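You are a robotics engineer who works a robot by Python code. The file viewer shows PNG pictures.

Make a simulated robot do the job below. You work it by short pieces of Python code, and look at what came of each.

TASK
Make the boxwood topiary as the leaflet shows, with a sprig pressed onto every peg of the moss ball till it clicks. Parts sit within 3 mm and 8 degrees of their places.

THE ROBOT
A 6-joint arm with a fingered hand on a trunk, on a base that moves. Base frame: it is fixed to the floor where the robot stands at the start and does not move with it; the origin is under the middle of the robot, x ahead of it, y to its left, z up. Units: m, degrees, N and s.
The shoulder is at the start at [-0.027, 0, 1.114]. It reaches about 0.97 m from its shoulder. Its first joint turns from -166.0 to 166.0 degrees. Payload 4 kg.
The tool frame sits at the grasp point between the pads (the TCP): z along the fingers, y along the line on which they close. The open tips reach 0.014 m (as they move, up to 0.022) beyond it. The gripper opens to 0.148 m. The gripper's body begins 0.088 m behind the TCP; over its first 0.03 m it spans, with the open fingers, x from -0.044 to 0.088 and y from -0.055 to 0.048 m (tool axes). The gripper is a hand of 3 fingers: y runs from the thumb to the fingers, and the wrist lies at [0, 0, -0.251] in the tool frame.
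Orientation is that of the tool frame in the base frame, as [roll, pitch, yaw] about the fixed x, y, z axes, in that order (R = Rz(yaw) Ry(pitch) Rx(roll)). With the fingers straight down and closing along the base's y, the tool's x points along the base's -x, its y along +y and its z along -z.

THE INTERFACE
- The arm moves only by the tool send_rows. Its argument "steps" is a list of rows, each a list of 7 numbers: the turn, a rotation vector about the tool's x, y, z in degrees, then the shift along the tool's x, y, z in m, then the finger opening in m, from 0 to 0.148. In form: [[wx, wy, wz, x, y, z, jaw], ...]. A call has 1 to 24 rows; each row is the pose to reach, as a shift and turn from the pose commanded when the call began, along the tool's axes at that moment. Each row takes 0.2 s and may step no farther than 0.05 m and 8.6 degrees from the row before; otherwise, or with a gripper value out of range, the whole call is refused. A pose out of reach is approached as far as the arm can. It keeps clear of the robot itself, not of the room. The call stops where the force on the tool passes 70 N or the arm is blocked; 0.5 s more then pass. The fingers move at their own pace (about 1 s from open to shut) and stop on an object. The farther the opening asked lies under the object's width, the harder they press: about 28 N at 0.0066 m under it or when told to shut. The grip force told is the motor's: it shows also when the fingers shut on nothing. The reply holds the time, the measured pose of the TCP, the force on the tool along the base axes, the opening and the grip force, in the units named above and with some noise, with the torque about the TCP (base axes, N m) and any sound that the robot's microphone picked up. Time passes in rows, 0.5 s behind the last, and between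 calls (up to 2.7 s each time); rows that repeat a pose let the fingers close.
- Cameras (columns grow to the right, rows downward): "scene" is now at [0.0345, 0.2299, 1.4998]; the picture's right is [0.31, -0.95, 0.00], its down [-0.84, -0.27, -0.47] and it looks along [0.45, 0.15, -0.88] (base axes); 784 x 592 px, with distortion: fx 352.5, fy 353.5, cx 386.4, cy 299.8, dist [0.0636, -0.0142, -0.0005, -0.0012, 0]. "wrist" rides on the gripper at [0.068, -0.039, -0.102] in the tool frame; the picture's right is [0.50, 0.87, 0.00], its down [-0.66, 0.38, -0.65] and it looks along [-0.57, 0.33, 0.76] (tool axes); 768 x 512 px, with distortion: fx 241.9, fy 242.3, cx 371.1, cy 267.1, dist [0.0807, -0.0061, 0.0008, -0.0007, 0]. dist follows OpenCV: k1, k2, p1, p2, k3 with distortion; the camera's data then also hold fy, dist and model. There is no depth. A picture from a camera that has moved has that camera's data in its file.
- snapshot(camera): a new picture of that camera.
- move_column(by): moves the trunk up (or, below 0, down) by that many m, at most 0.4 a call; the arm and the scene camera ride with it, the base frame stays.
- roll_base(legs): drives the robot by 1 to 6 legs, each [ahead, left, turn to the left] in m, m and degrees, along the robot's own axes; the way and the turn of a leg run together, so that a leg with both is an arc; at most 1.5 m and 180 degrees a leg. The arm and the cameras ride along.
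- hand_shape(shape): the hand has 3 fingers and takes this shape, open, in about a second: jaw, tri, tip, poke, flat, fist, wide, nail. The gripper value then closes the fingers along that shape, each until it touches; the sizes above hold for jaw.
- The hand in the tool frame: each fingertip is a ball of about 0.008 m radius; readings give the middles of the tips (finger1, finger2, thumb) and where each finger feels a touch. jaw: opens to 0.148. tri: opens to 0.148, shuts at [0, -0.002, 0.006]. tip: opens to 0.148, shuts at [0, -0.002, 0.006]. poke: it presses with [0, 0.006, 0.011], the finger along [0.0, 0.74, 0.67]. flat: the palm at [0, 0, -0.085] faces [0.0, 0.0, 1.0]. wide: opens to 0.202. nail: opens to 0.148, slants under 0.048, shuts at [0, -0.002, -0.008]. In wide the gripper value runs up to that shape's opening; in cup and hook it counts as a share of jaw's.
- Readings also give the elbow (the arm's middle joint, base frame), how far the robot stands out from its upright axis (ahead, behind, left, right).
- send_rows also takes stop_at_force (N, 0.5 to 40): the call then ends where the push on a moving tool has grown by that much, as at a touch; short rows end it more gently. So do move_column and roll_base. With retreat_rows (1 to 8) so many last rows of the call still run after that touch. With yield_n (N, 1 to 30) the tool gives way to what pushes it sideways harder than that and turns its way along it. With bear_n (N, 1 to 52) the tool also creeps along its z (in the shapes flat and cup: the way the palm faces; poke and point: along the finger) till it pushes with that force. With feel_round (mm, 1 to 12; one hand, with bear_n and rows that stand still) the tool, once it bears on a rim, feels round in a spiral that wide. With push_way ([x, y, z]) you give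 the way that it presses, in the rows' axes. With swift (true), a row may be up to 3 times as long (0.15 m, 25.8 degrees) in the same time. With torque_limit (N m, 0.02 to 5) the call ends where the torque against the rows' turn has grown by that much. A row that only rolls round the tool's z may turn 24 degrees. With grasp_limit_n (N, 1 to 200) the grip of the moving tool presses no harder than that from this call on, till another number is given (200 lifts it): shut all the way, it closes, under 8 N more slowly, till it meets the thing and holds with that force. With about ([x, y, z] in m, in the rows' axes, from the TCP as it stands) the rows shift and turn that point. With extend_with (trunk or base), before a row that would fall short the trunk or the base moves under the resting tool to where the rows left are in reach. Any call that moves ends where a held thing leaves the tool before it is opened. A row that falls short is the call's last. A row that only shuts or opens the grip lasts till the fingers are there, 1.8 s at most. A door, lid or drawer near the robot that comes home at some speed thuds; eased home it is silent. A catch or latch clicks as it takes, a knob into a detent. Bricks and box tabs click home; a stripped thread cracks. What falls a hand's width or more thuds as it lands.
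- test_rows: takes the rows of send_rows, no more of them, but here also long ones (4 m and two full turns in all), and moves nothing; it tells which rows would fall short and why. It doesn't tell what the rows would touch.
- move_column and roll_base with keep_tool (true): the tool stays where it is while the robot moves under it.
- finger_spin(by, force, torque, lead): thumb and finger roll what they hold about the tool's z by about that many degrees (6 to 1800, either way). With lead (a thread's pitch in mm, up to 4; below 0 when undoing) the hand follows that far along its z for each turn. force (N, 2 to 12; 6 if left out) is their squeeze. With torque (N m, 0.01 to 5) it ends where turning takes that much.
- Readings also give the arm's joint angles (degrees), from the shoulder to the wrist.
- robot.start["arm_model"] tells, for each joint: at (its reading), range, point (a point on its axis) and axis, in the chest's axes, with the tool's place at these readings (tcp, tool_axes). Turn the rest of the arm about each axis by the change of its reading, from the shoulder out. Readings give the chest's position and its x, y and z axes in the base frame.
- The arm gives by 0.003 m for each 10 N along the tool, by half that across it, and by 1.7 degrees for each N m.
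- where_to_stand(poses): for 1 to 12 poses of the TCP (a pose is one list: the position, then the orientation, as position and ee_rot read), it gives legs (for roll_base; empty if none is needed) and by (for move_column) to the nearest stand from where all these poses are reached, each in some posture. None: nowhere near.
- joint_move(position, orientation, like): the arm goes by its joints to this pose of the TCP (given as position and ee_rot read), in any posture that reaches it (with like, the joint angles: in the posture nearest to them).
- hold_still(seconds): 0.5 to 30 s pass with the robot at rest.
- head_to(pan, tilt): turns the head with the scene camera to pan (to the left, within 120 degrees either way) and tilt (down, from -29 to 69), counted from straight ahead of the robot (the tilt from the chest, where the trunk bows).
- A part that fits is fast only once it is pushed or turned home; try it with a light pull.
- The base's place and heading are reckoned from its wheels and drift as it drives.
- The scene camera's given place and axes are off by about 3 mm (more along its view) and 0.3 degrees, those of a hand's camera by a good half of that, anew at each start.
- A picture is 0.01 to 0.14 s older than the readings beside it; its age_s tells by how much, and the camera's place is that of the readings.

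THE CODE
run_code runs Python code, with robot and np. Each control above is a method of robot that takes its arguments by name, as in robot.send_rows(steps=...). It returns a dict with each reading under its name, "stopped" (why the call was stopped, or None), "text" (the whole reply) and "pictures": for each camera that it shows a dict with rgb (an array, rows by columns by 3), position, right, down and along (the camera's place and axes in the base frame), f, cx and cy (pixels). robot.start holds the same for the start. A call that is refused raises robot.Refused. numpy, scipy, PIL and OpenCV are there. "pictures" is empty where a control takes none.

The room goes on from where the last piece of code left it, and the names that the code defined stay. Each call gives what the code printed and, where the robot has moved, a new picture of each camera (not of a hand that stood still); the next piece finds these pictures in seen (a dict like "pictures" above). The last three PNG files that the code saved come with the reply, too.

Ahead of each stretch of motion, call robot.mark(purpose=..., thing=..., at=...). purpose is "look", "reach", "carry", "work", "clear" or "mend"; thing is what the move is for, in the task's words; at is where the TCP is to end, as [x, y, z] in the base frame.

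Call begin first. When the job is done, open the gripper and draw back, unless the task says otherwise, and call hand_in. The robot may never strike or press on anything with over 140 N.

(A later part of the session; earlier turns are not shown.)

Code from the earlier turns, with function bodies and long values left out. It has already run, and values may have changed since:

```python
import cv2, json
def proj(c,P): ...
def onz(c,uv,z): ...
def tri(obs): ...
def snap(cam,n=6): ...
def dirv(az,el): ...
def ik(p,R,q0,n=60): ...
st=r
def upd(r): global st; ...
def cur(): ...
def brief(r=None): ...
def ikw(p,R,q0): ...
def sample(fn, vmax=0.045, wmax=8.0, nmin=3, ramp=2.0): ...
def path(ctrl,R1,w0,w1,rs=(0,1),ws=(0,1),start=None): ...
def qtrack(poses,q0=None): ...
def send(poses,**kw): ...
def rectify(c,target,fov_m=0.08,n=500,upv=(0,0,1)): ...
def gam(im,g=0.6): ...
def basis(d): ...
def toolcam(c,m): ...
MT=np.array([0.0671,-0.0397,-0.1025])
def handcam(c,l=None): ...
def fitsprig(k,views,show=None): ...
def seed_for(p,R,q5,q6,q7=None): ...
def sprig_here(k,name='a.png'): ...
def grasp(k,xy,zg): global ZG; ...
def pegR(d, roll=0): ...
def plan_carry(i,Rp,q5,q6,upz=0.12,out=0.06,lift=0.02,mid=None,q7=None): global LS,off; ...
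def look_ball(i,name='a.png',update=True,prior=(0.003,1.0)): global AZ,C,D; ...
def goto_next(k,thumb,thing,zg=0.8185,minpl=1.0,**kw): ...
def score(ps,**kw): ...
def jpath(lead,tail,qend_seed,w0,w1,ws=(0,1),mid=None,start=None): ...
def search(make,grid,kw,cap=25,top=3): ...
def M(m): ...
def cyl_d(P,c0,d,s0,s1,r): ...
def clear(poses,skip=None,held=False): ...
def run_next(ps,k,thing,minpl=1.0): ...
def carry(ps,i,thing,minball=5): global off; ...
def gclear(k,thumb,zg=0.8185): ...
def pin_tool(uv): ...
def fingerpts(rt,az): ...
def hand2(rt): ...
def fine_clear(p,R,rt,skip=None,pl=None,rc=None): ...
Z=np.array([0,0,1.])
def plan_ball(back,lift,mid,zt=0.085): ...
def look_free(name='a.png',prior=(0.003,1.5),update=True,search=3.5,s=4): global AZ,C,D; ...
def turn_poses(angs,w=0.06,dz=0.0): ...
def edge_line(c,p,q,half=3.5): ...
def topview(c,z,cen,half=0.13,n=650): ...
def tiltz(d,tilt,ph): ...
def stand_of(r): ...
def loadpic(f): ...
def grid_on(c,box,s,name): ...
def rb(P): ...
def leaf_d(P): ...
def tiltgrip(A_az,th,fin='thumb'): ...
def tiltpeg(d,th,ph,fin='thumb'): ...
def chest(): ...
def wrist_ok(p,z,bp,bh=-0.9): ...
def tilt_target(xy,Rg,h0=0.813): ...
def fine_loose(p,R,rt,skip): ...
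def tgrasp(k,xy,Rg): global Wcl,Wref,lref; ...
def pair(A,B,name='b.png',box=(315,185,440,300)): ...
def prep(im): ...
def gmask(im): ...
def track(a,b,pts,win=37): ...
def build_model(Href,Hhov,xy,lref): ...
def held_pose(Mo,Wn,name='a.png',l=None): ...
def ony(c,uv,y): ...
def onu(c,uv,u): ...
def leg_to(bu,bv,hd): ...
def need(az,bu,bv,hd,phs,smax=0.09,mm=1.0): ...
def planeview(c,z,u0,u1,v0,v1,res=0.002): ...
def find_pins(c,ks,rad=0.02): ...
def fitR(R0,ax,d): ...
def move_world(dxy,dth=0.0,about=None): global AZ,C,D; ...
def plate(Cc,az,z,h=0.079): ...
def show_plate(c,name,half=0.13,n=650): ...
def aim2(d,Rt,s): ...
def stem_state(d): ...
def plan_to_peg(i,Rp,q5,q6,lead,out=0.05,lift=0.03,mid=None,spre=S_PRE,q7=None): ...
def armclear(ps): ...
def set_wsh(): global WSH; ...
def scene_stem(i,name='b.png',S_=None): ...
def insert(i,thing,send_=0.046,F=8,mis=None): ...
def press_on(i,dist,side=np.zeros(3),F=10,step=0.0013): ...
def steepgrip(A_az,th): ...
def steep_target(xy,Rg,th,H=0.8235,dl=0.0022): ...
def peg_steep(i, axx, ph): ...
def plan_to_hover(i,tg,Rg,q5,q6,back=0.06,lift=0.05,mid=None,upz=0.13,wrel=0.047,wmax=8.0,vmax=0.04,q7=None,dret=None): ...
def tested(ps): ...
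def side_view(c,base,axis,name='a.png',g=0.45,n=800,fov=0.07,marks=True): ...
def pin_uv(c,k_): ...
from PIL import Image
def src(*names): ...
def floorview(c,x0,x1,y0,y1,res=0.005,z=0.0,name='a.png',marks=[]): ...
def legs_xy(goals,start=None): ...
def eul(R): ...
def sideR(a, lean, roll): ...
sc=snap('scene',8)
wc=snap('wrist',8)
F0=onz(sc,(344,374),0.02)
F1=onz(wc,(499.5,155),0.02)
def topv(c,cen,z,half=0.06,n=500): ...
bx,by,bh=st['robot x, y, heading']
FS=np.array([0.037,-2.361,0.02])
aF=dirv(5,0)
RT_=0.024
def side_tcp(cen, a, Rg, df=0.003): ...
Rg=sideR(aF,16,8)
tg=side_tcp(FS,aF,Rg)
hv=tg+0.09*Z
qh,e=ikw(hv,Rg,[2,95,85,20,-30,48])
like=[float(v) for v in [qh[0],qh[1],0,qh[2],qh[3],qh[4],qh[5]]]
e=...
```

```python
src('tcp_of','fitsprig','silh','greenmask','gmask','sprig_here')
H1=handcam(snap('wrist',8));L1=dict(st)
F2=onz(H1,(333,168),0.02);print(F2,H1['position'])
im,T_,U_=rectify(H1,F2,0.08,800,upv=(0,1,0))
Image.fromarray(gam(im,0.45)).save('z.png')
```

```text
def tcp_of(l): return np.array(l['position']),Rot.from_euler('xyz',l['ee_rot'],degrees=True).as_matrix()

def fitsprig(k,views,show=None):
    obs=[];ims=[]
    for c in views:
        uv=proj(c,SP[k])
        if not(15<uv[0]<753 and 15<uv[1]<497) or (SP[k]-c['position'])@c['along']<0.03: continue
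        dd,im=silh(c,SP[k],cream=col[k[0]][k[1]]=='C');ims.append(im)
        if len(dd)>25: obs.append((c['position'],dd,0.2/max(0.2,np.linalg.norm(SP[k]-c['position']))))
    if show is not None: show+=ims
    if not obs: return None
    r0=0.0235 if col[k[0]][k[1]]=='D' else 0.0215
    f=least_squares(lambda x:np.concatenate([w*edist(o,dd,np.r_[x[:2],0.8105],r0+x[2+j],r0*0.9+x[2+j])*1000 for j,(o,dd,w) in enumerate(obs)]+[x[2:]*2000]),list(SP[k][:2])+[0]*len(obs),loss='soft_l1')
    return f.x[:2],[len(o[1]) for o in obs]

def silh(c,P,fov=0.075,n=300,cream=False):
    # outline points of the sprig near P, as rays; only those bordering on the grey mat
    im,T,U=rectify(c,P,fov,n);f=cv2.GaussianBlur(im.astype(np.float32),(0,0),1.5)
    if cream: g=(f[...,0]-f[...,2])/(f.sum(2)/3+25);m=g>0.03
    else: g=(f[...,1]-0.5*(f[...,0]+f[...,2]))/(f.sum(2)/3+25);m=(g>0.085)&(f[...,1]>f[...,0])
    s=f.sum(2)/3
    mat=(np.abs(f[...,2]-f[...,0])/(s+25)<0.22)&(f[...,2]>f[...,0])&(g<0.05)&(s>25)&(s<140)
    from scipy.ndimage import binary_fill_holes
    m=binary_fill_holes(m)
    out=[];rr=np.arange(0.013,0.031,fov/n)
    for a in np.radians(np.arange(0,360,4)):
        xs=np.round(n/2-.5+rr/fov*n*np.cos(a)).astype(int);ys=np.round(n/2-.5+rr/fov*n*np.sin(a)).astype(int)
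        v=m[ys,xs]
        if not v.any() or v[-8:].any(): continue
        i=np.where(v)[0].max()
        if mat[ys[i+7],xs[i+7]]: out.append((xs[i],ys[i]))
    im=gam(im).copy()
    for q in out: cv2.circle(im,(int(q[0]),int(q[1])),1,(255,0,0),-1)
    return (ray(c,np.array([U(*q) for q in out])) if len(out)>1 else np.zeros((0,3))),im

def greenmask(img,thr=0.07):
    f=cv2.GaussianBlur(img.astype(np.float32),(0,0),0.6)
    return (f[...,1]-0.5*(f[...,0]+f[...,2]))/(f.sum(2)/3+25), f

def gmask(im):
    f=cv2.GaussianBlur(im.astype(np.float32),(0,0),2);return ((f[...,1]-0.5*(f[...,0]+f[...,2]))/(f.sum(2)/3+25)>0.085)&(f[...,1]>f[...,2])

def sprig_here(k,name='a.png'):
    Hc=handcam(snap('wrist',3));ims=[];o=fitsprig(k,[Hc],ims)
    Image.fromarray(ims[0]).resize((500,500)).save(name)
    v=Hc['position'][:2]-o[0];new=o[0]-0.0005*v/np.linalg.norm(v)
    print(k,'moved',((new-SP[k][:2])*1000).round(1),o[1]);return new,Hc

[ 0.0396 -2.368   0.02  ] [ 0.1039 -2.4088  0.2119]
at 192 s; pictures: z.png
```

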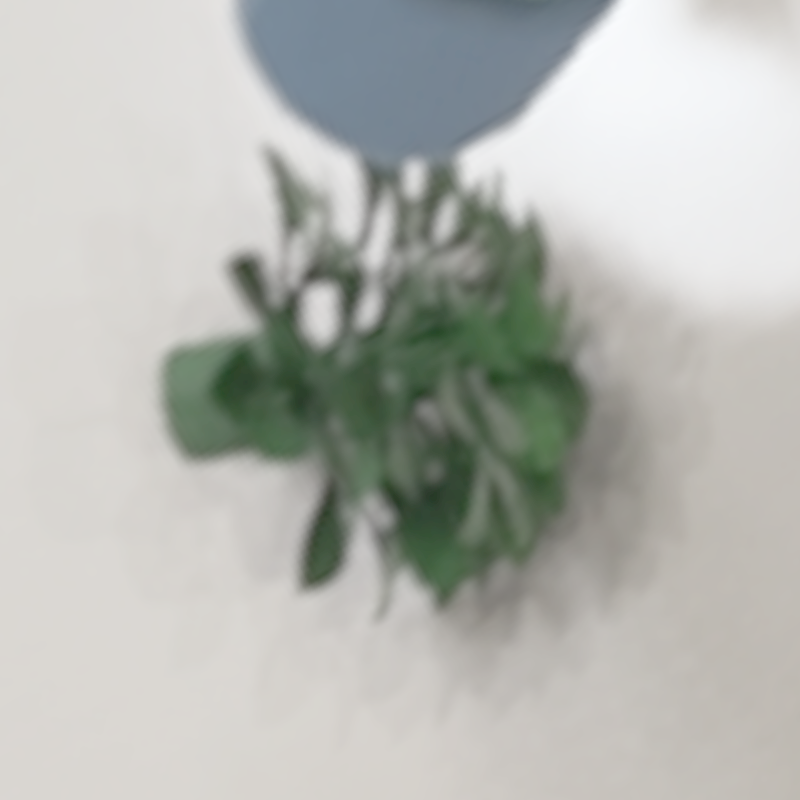

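```python
def drawsprig(c,base,axis,cen=None,fov=0.08,n=800,upv=(0,1,0),h0=0.014,h1=0.0355,name='z.png',g=0.45,extra=None):
    cen=base+0.02*axis if cen is None else cen
    im,T,U=rectify(c,cen,fov,n,upv=upv);im=gam(im,g).copy();e1,e2=basis(axis);A=np.linspace(0,2*np.pi,60)
    for h,r_,cl_ in[(0,0.0057,(255,0,0)),(0.012,0.0057,(255,0,0)),(h0,0.0195,(0,255,255)),(h1,0.0195,(0,255,255))]:
        cv2.polylines(im,[np.round(T(base+h*axis+r_*(np.outer(np.cos(A),e1)+np.outer(np.sin(A),e2)))*16).astype(np.int32)],True,cl_,1,cv2.LINE_AA,4)
    cv2.polylines(im,[np.round(T(np.array([base,base+0.042*axis]))*16).astype(np.int32)],False,(255,255,0),1,cv2.LINE_AA,4)
    if extra is not None:
        for q in T(extra): cv2.circle(im,(int(q[0]),int(q[1])),4,(255,0,255),-1)
    if name: Image.fromarray(im).save(name)
    return im,T,U
B0=onz(H1,U_(180,402),0.0195);B1=onz(H1,U_(400,385),0.0195);B2=onz(H1,U_(586,385),0.0195)
print(B0,B1,B2,np.degrees(np.arctan2(*(B1-B0)[1::-1])),np.degrees(np.arctan2(*(B2-B0)[1::-1])),np.linalg.norm(B2-B0))
aF=dirv(6,0)
drawsprig(H1,B0,aF,cen=F2);
```

```text
[ 0.0153 -2.3666  0.0195] [ 0.0395 -2.3664  0.0195] [ 0.0586 -2.3677  0.0195] 0.4850000753834336 -1.4095914006666528 0.04330326761279752
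at 192 s; pictures: z.png
```

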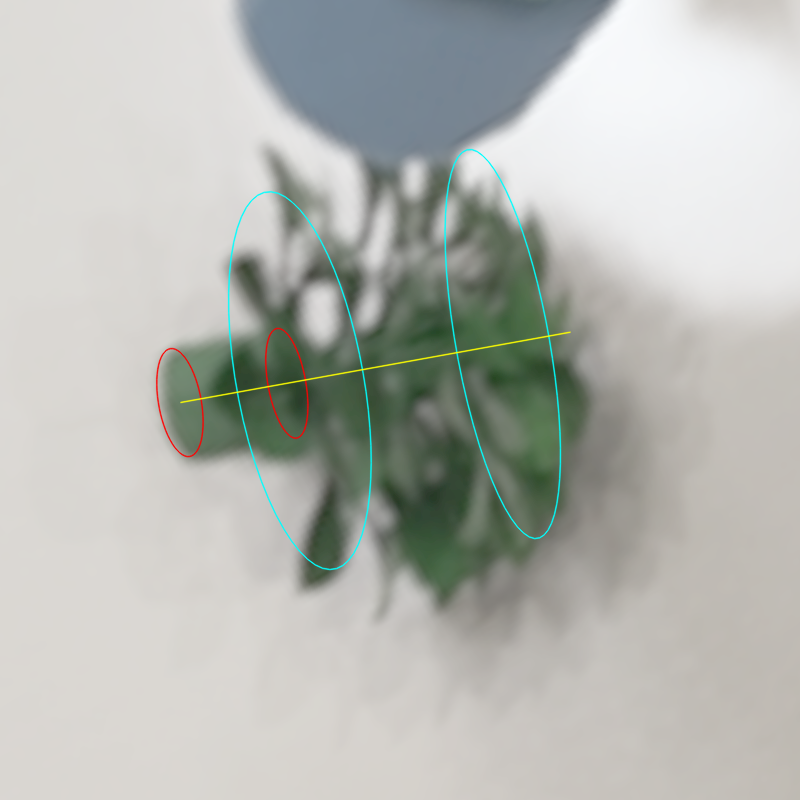

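```python
aF=dirv(3,0);BF=B0.copy()
Rg=sideR(aF,15,7);tg=side_tcp(BF+0.025*aF,aF,Rg);print(tg)
hv2=tg+0.038*Z
ps=sample(path([hv2+0.02*Z,hv2],Rg,0.052,0.052),vmax=0.02)
print(qtrack(ps).round(0))
if tested(ps+[(tg,Rg,0.052)]):
    send(ps);brief()
    H2=handcam(snap('wrist',8));L2=dict(st)
    drawsprig(H2,BF,aF);
```

```text
[ 0.036  -2.3648  0.0251]
[[  3.  94.  82.  24. -26.  43.   0.]
 [  3.  96.  79.  26. -24.  42.   0.]
 [  3.  99.  74.  29. -22.  40.   0.]
 [  3. 101.  70.  31. -21.  38.   0.]
 [  3. 102.  69.  32. -20.  37.   0.]]
every row is in reach
t: 193.2 | position: [0.035, -2.366, 0.0621] | ee_rot: [165.0, -7.3, -87.1] | ft_force: [-0.2, 0.1, 0.7] | torque: [0.02, 0.02, 0.01] | gripper_width: 0.0508 | finger_force: 0.0 | fingertips: [[0.0289, 0.0172, 0.0058], [-0.0286, 0.017, 0.0062], [-0.0001, -0.0344, 0.0065]] | joint angles: [3.1, 102.5, 0.0, 68.2, 31.6, -20.0, 37.2] | joints allow a turn about the tool's z of: [130.0, -210.0] | stops so far: 1
at 193 s; pictures: scene, wrist, z.png
```

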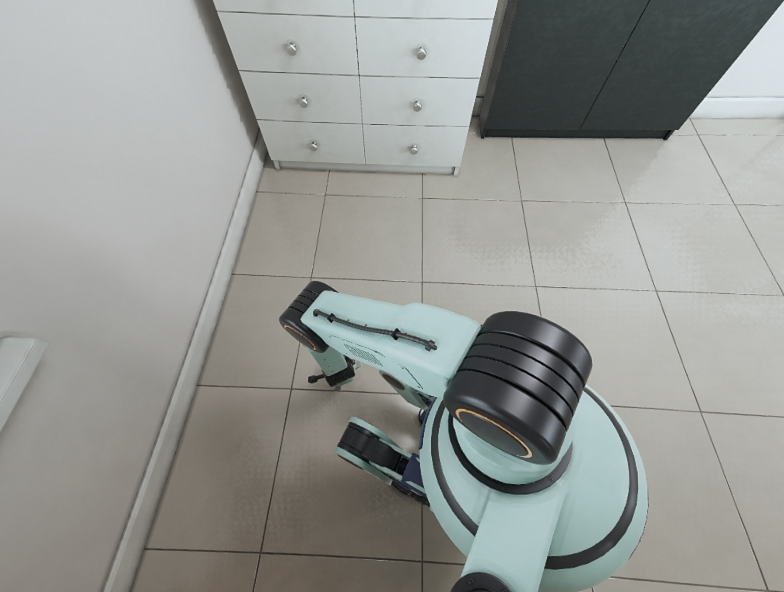

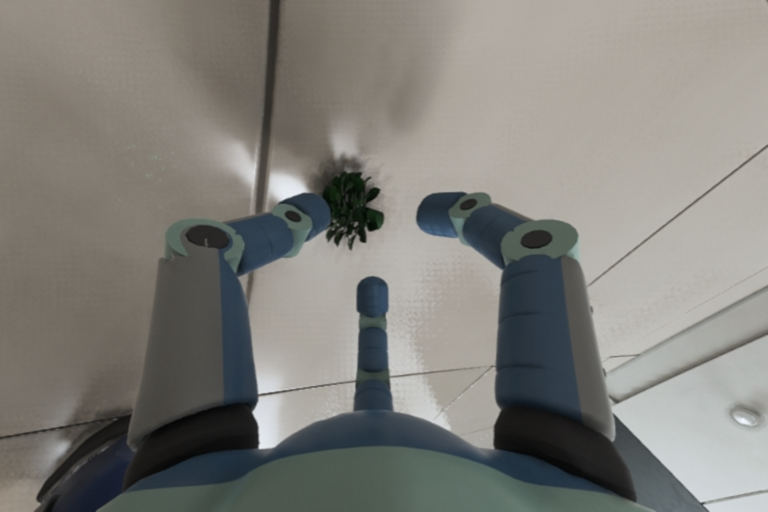

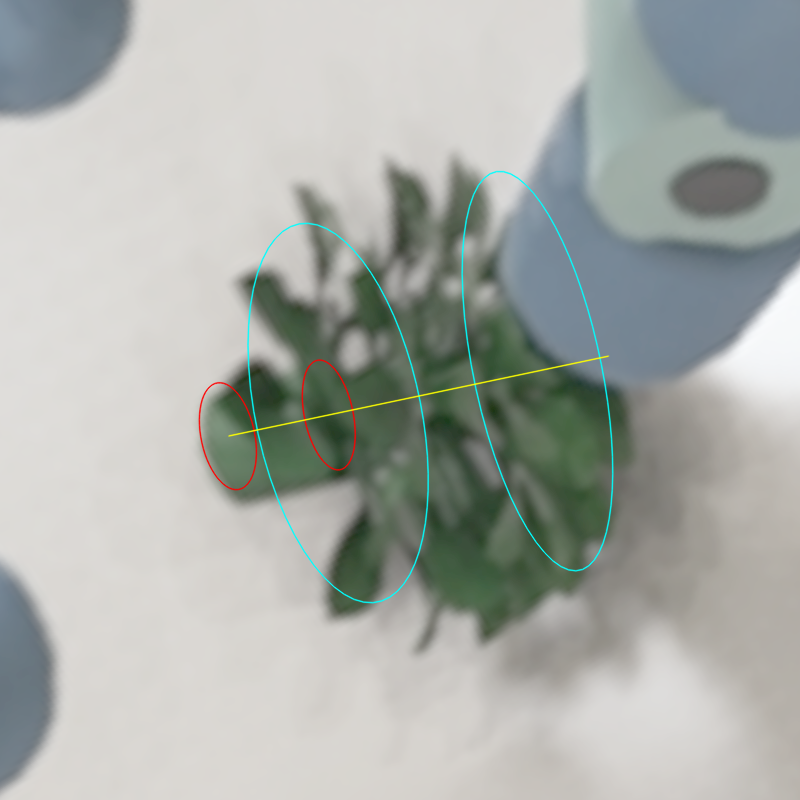

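```python
for i in range(4):
    c=robot.snapshot(camera='wrist')['pictures']['wrist'];print(c['position'],c['along'],c['right'])
print('handcam',H2['position'],H2['along'],H2['right'])
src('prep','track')
cen=BF+0.022*aF
a,Ta,Ua=rectify(H1,cen,0.064,384,upv=(0,1,0));b,Tb,Ub=rectify(H2,cen,0.064,384,upv=(0,1,0))
Image.fromarray(np.hstack([gam(a,0.45),gam(b,0.45)])).resize((1536,768),Image.BICUBIC).save('z.png')
m=gmask(b)
pts=cv2.goodFeaturesToTrack(prep(b),150,0.01,9,mask=cv2.dilate(m.astype(np.uint8),np.ones((9,9))),blockSize=11).reshape(-1,2)
q,ok=track(b,a,pts);P3=[]
for u,v,o in zip(pts,q,ok):
    if o:
        P,e=tri([(H2,Ub(*u)),(H1,Ua(*v))]);P3.append(np.r_[(P-BF)*1000,e[0]])
P3=np.array(P3);print(len(P3));print(P3[np.argsort(P3[:,0])].round(1))
```

```text
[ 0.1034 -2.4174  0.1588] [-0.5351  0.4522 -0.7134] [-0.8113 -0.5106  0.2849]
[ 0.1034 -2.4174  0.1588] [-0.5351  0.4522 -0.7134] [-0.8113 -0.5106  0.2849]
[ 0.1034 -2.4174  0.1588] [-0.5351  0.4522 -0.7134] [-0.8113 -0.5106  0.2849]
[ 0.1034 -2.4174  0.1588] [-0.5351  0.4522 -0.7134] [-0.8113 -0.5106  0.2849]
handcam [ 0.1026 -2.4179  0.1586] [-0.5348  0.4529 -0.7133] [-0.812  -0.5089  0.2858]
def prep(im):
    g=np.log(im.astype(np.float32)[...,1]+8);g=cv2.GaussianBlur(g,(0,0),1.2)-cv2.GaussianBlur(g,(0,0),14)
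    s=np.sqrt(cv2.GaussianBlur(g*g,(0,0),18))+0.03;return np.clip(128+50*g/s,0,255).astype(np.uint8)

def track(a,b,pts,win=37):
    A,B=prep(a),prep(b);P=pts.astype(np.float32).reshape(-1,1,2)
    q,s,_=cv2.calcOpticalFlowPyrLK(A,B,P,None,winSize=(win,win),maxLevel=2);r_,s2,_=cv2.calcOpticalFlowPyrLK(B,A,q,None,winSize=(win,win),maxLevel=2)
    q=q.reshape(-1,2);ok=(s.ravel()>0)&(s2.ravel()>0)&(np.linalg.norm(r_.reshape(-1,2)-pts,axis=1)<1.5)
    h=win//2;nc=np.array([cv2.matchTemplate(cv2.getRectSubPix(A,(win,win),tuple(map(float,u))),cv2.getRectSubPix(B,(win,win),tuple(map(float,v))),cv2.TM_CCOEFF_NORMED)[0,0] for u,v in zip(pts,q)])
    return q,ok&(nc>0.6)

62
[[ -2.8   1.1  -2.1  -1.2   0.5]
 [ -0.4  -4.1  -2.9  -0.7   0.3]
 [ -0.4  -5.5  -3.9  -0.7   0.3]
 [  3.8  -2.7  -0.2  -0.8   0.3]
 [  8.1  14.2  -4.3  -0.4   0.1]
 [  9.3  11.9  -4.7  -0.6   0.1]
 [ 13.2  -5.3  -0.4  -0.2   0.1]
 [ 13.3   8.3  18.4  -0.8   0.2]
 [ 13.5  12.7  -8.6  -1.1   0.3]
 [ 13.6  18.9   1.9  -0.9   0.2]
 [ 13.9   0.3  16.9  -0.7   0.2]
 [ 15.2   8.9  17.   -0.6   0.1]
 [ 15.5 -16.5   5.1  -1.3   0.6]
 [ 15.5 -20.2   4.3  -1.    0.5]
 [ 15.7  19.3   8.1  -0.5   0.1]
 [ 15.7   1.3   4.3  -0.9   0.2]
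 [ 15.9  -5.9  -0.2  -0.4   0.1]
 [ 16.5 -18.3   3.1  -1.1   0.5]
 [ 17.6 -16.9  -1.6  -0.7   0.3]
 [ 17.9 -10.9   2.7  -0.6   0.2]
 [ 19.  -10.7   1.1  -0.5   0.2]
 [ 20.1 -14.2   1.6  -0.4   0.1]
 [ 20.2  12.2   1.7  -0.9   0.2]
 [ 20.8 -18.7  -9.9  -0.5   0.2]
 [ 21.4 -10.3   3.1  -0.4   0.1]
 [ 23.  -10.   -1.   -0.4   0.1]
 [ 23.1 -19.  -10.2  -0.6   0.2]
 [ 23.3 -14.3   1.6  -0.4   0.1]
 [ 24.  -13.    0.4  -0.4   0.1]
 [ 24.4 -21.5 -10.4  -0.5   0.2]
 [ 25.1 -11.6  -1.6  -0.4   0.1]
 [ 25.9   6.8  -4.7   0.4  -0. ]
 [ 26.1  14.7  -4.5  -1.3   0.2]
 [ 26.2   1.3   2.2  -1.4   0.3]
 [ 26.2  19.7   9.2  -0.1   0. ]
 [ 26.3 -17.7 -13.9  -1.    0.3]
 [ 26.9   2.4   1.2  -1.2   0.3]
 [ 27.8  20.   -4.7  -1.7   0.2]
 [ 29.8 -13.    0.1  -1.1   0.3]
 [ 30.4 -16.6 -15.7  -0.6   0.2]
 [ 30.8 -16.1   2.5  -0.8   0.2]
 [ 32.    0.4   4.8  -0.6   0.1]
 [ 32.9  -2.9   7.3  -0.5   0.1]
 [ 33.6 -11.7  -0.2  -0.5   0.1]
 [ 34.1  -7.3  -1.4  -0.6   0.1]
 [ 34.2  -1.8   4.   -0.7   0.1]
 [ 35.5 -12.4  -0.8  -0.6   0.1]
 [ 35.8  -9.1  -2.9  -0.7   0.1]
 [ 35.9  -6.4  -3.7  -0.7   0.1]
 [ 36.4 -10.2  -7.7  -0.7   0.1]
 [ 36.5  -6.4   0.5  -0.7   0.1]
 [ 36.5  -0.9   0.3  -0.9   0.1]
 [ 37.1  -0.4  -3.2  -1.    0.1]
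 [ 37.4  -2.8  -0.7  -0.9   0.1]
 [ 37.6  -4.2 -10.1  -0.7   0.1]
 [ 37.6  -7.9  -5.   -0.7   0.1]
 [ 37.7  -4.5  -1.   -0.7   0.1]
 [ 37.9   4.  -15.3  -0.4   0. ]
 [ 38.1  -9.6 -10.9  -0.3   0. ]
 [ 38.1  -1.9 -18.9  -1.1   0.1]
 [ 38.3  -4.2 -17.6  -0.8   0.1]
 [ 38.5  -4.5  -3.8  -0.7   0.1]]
at 193 s; pictures: z.png
```

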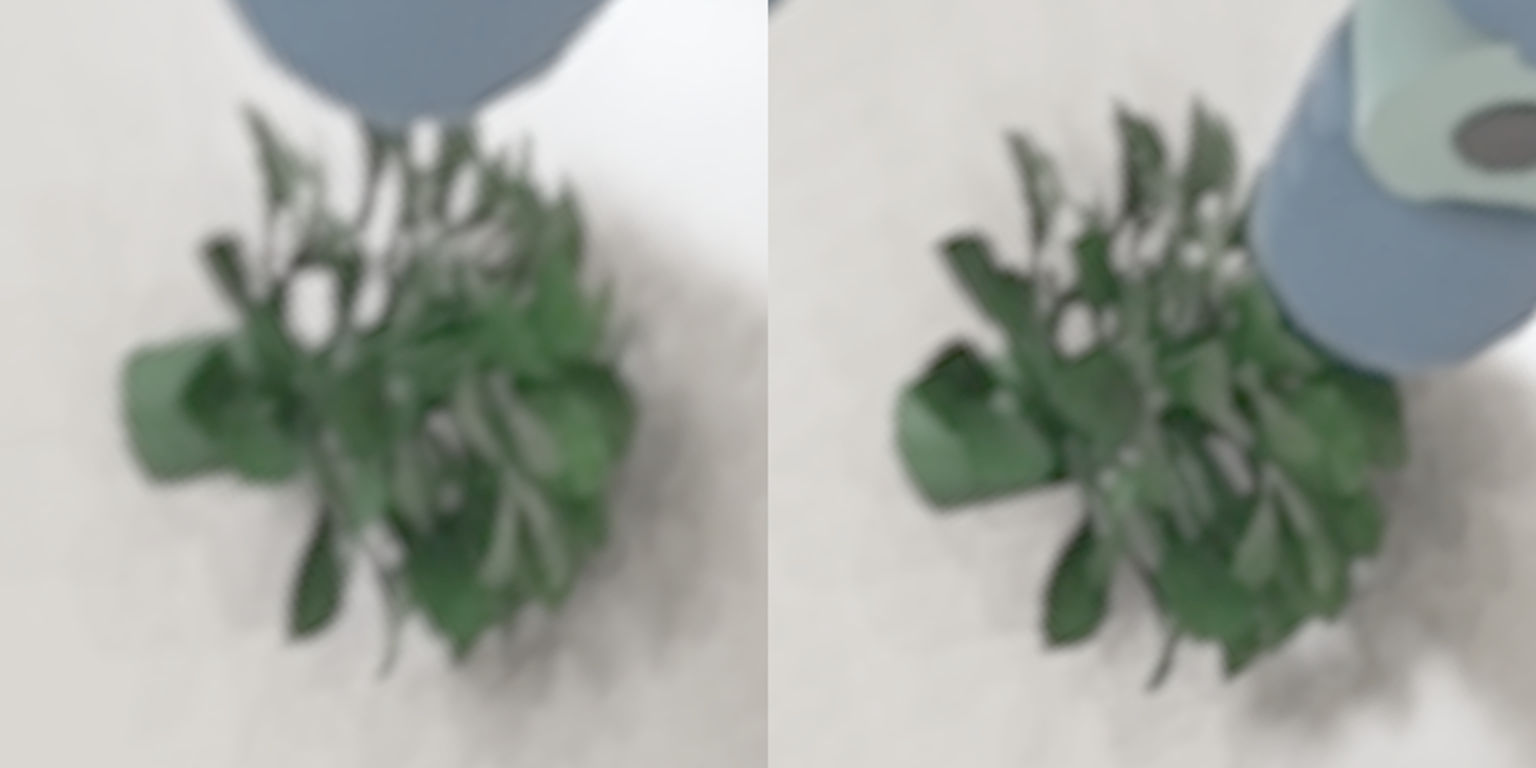

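```python
BF=B0+np.array([0.0005,-0.0012,0])
Rg=sideR(aF,15,7);tg=side_tcp(BF+0.025*aF,aF,Rg,df=0.003);print(tg)
p0,R0=cur()
ps=[(np.r_[tg[:2],p0[2]+(tg[2]-p0[2])*f],Rg,0.052) for f in (0.25,0.55,0.8,0.95,1.0)]
robot.mark(purpose="mend",thing="fallen dark sprig on the floor",at=[float(v) for v in tg])
send(ps,stop_at_force=5);brief()
H3=handcam(snap('wrist',8));L3=dict(st)
drawsprig(H3,BF,aF,name='y.png');
if st['stopped'] is None:
    send([(tg,Rg,0.0)],grasp_limit_n=3);brief()
    H4=handcam(snap('wrist',8));L4=dict(st)
    drawsprig(H4,BF,aF,name='z.png');
```

```text
[ 0.0365 -2.366   0.0251]
t: 195.3 | position: [0.0377, -2.3653, 0.0255] | ee_rot: [164.9, -6.9, -87.1] | ft_force: [-0.1, 0.6, 1.1] | torque: [0.02, 0.0, 0.0] | gripper_width: 0.0508 | finger_force: 0.0 | fingertips: [[0.0289, 0.0172, 0.0058], [-0.0286, 0.017, 0.0062], [-0.0001, -0.0344, 0.0065]] | joint angles: [2.6, 109.7, 0.0, 56.1, 42.7, -16.0, 26.0] | joints allow a turn about the tool's z of: [140.0, -200.0] | stops so far: 1
t: 196.0 | position: [0.0356, -2.3663, 0.0246] | ee_rot: [164.9, -6.9, -87.1] | ft_force: [0.1, 0.5, 1.4] | torque: [0.03, 0.0, 0.0] | gripper_width: 0.0365 | finger_force: 0.0 | fingertips: [[0.0235, 0.0144, 0.0063], [-0.0242, 0.0138, 0.006], [-0.0002, -0.0249, 0.0054]] | joint angles: [2.8, 109.7, 0.0, 55.9, 42.8, -15.9, 25.8] | joints allow a turn about the tool's z of: [140.0, -200.0] | stops so far: 1
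at 196 s; pictures: scene, wrist, y.png, z.png
```

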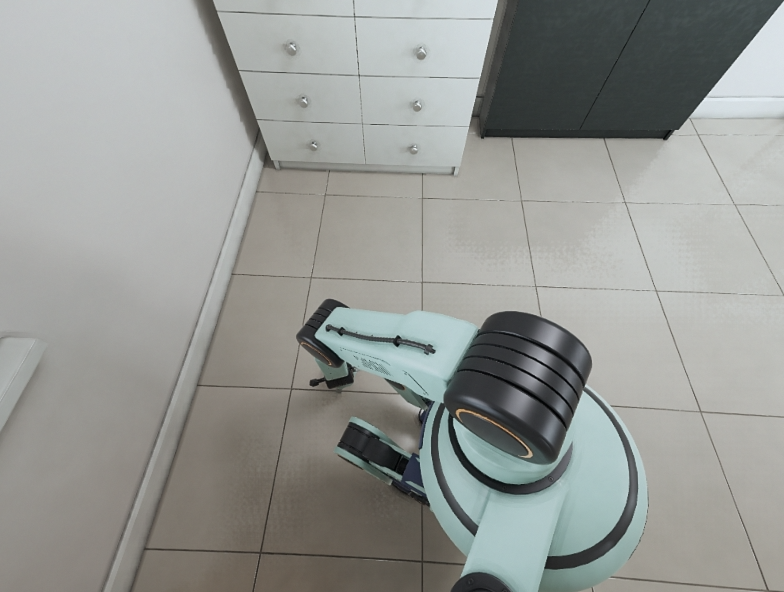

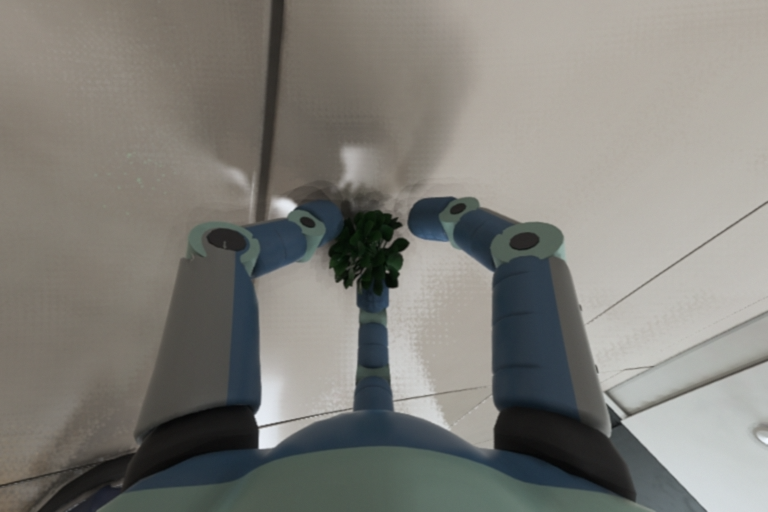

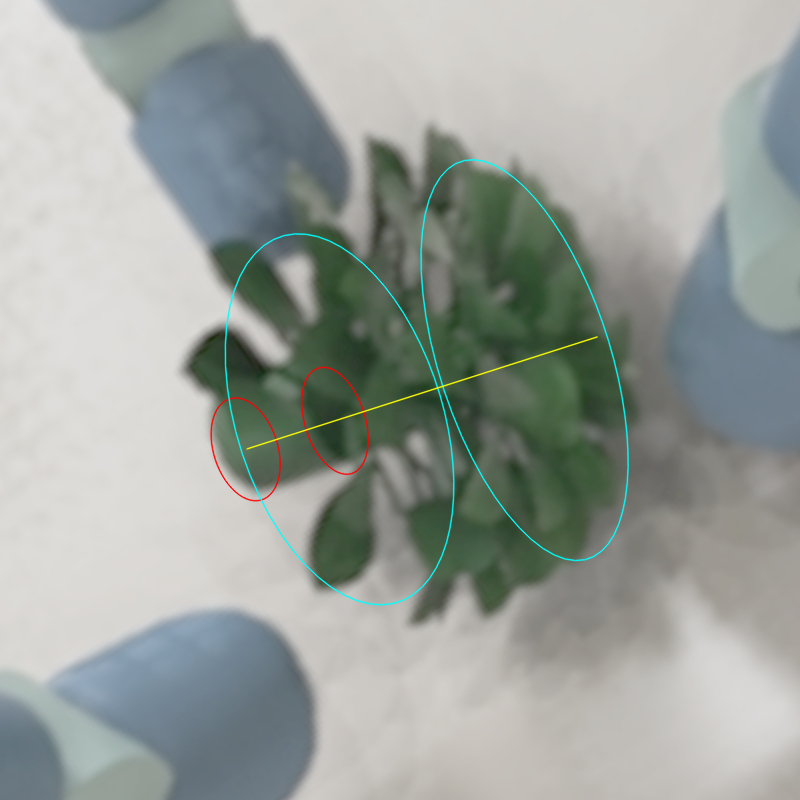

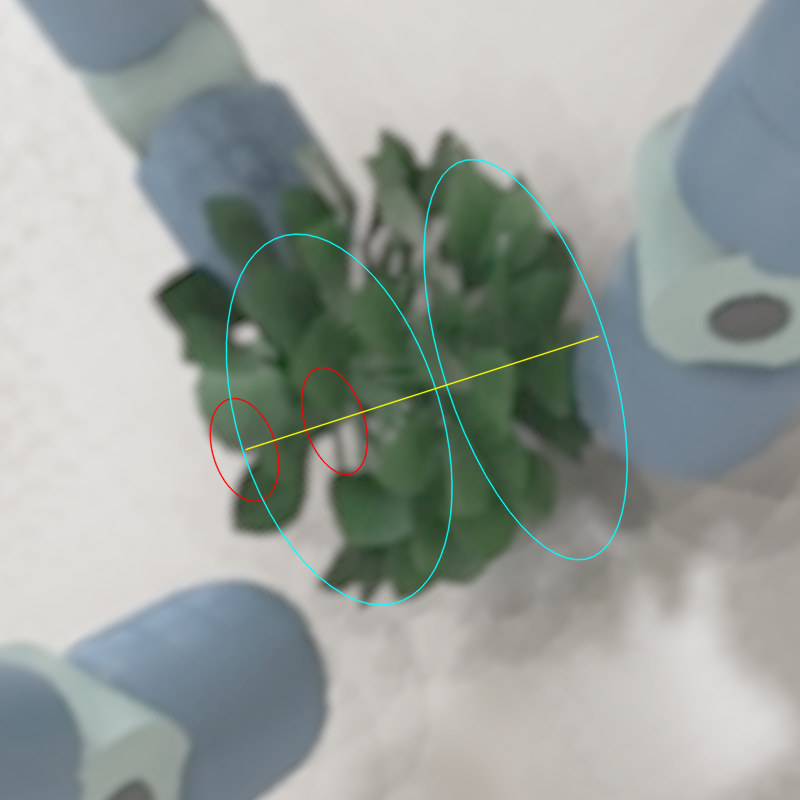

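```python
upd(robot.hold_still(seconds=0.5));brief()
H5=handcam(snap('wrist',8));L5=dict(st)
drawsprig(H5,BF,aF,name='z.png');
```

```text
t: 196.5 | position: [0.0355, -2.3664, 0.0247] | ee_rot: [164.9, -6.9, -87.1] | ft_force: [-0.4, -0.6, -0.3] | mean force: [0.4, -0.1, 0.27] | torque: [0.03, -0.01, 0.04] | gripper_width: 0.031 | finger_force: 3.1 | fingertips: [[0.0204, 0.0118, 0.0066], [-0.0242, 0.0138, 0.006], [-0.0003, -0.0228, 0.0057]] | touch: [[0.013, 0.0097, 0.0062], [-0.0199, 0.0072, 0.0054], [-0.002, -0.0159, 0.0076]] | joint angles: [2.8, 109.7, 0.0, 56.0, 42.8, -15.9, 25.8] | stops so far: 1
at 196 s; pictures: scene, wrist, z.png
```

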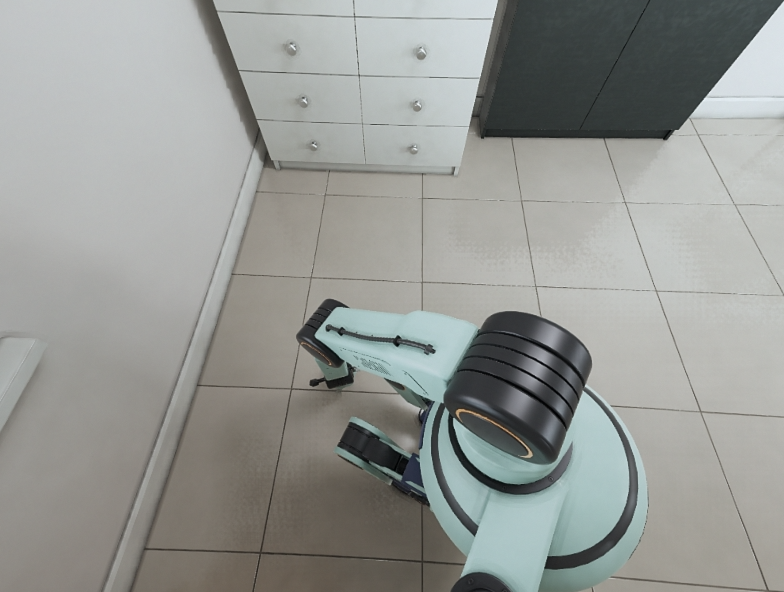

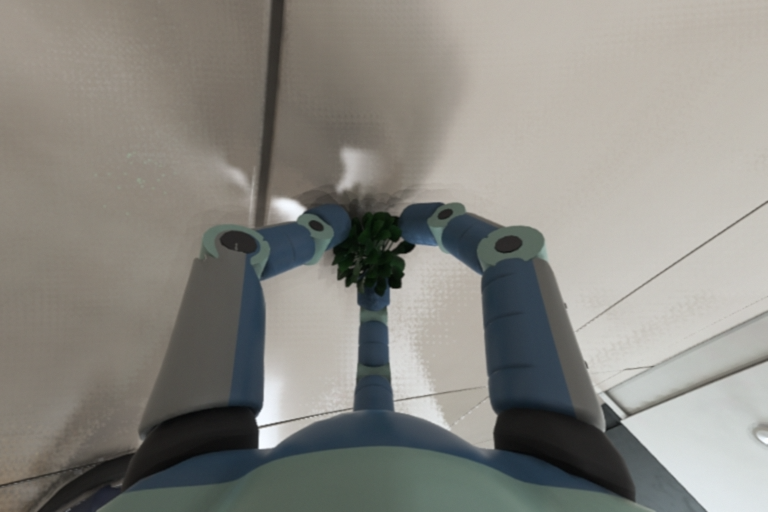

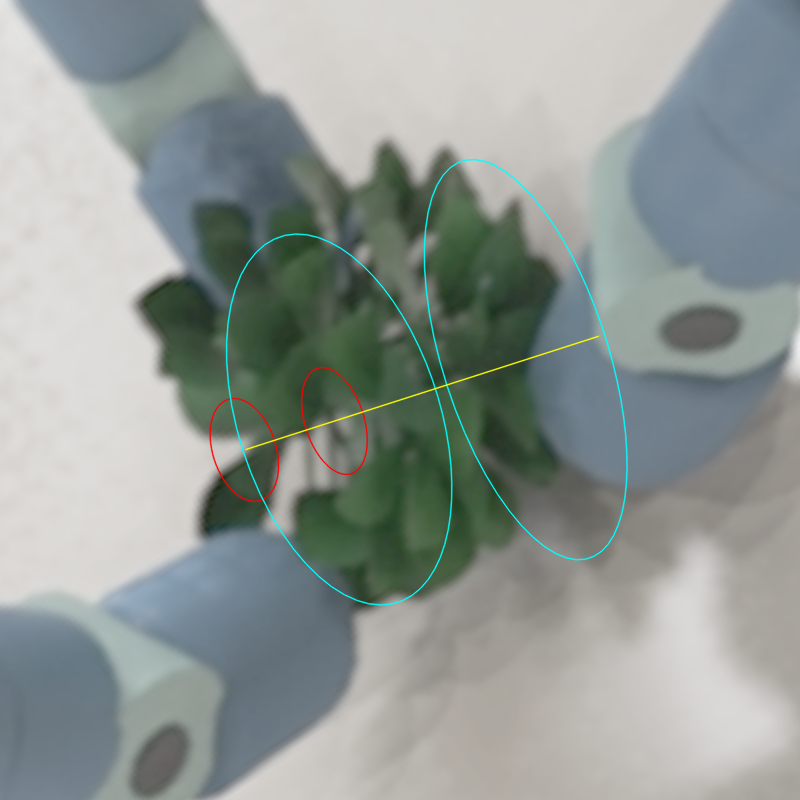

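```python
upd(robot.send_rows(steps=[[0,0,0,0,0,0,0.0]]*4,grasp_limit_n=9));brief()
H6=handcam(snap('wrist',8));L6=dict(st)
drawsprig(H6,BF,aF,name='z.png');
```

```text
t: 197.8 | position: [0.0355, -2.3664, 0.0247] | ee_rot: [164.9, -6.9, -87.1] | ft_force: [-0.9, 0.4, -0.3] | mean force: [0.29, 0.13, 0.24] | torque: [0.01, 0.02, -0.02] | gripper_width: 0.0277 | finger_force: 8.1 | fingertips: [[0.0161, 0.01, 0.0038], [-0.0217, 0.0127, 0.0061], [-0.0002, -0.019, 0.0065]] | touch: [[0.0139, 0.0091, 0.0033], [-0.0187, 0.0088, 0.0046], [-0.0011, -0.0144, 0.0063]] | joint angles: [2.8, 109.7, 0.0, 55.9, 42.8, -15.9, 25.8] | joints allow a turn about the tool's z of: [140.0, -200.0] | stops so far: 1
at 198 s; pictures: scene, wrist, z.png
```

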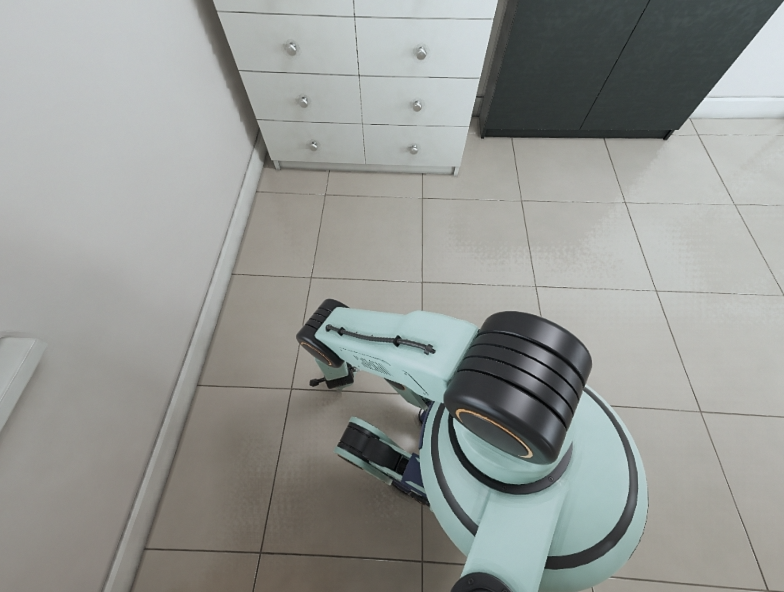

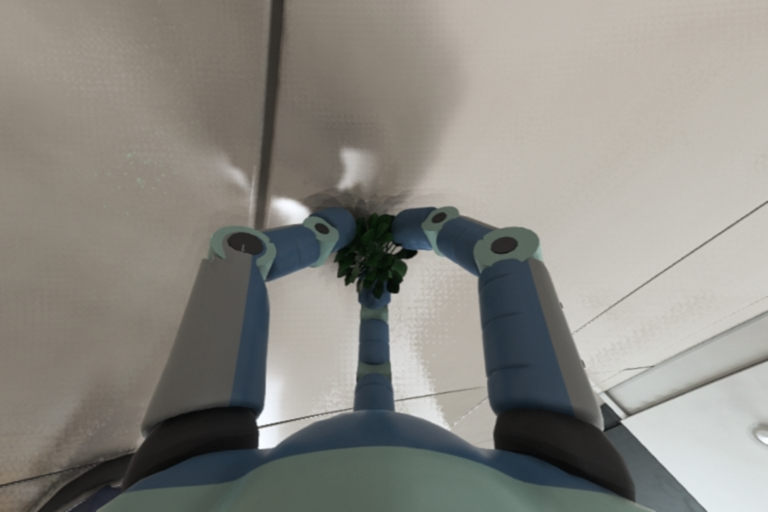

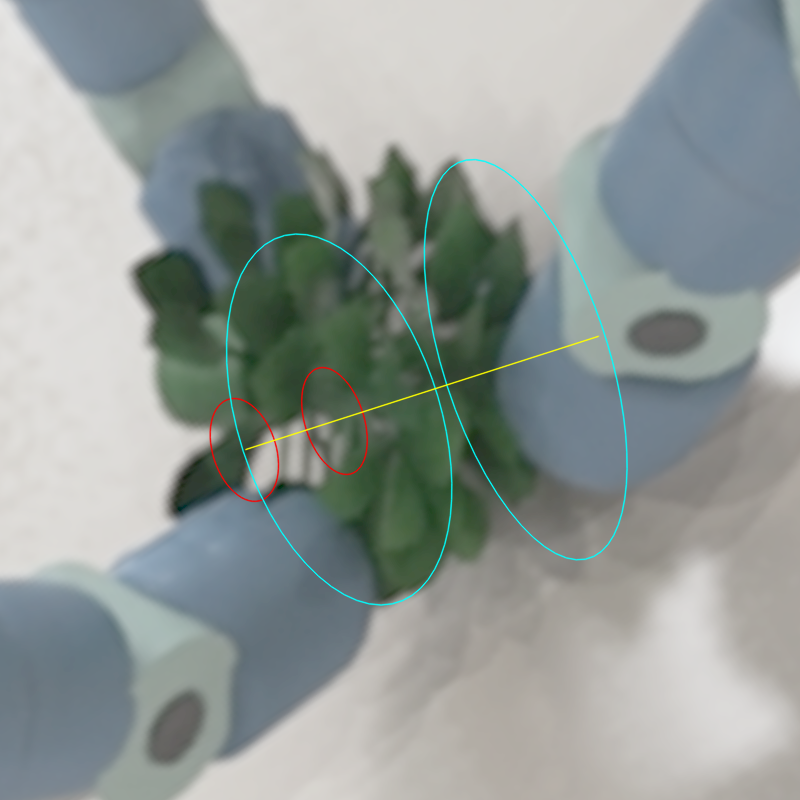

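```python
upd(robot.hold_still(seconds=1.0));brief()
H7=handcam(snap('wrist',8));L7=dict(st)
def tview(c,cen=(0,0,0.006),fov=0.07,n=600):
    return rectify(toolcam(c,MT),np.array(cen,float),fov,n,upv=(0,0,-1))
a,Ta,Ua=tview(H6);b,Tb,Ub=tview(H7)
m=gmask(b);pts=cv2.goodFeaturesToTrack(prep(b),100,0.01,15,mask=m.astype(np.uint8),blockSize=11).reshape(-1,2)
q,ok=track(b,a,pts);print(ok.sum(),'median shift mm',np.median((pts-q)[ok],0)*70/600,'spread',np.std((pts-q)[ok],0)*70/600)
Image.fromarray(np.hstack([gam(a,0.45),gam(b,0.45)])).save('z.png')
```

```text
t: 198.8 | position: [0.0355, -2.3664, 0.0247] | ee_rot: [164.9, -6.9, -87.1] | ft_force: [-0.1, -0.1, -0.2] | mean force: [0.14, 0.04, 0.08] | torque: [0.0, 0.02, 0.01] | gripper_width: 0.0271 | finger_force: 9.4 | fingertips: [[0.0161, 0.01, 0.0038], [-0.0217, 0.0127, 0.0061], [0.0002, -0.0203, 0.0062]] | touch: [[0.0122, 0.0086, 0.0042], [-0.0187, 0.0083, 0.005], [-0.0021, -0.0152, 0.0073]] | joint angles: [2.8, 109.7, 0.0, 55.9, 42.8, -15.9, 25.8] | stops so far: 1
99 median shift mm [ 0.5808 -0.0929] spread [0.3082 0.2825]
at 199 s; pictures: scene, wrist, z.png
```

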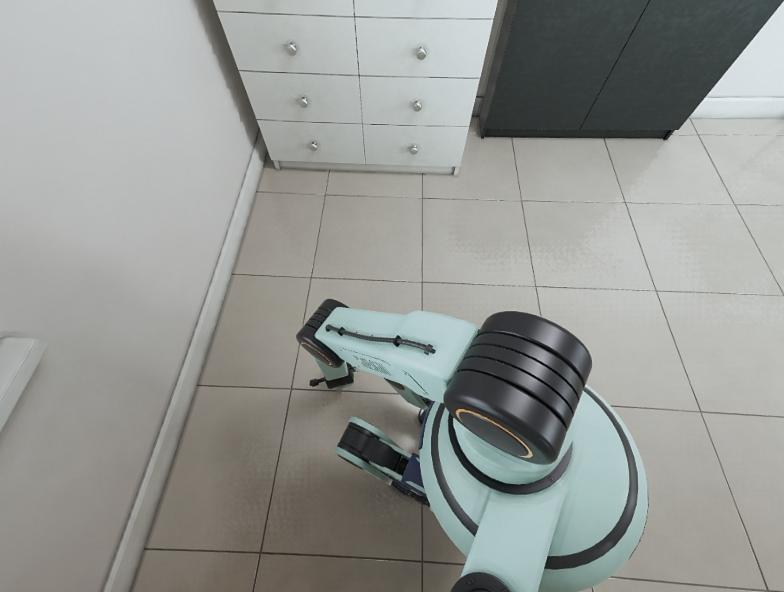

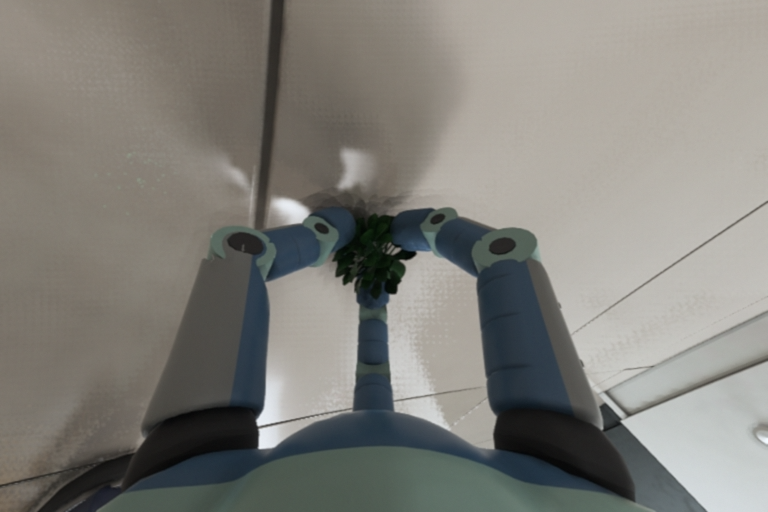

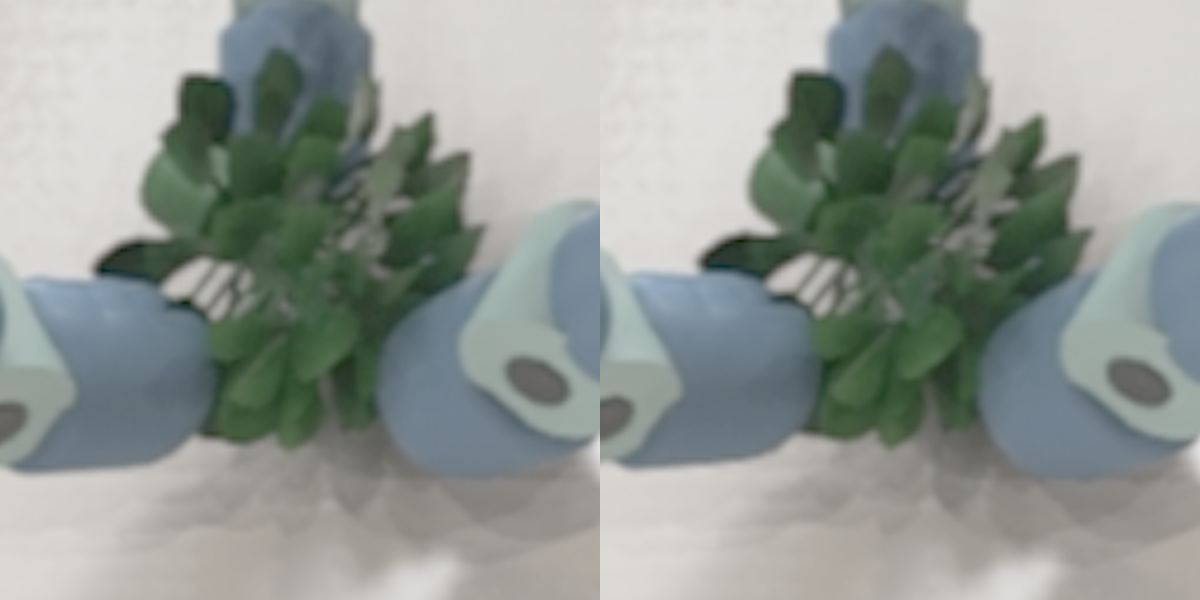

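```python
cenF=BF+0.02*aF
views=[H1,H2,H3,H4,H5,H7];ims=[];UU=[];TT=[]
for c in views:
    im,T,U=rectify(c,cenF,0.064,640,upv=(0,1,0));im=gam(im,0.45).copy();UU.append(U);TT.append(T)
    for g in range(0,640,40):
        im[g,::4]=(255,0,0) if g%200==0 else (255,255,0);im[::4,g]=(255,0,0) if g%200==0 else (255,255,0)
    ims.append(im)
Image.fromarray(np.hstack(ims[:2])).save('a.png');Image.fromarray(np.hstack(ims[2:4])).save('b.png');Image.fromarray(np.hstack(ims[4:])).save('c.png')
```

```text
at 199 s; pictures: a.png, b.png, c.png
```

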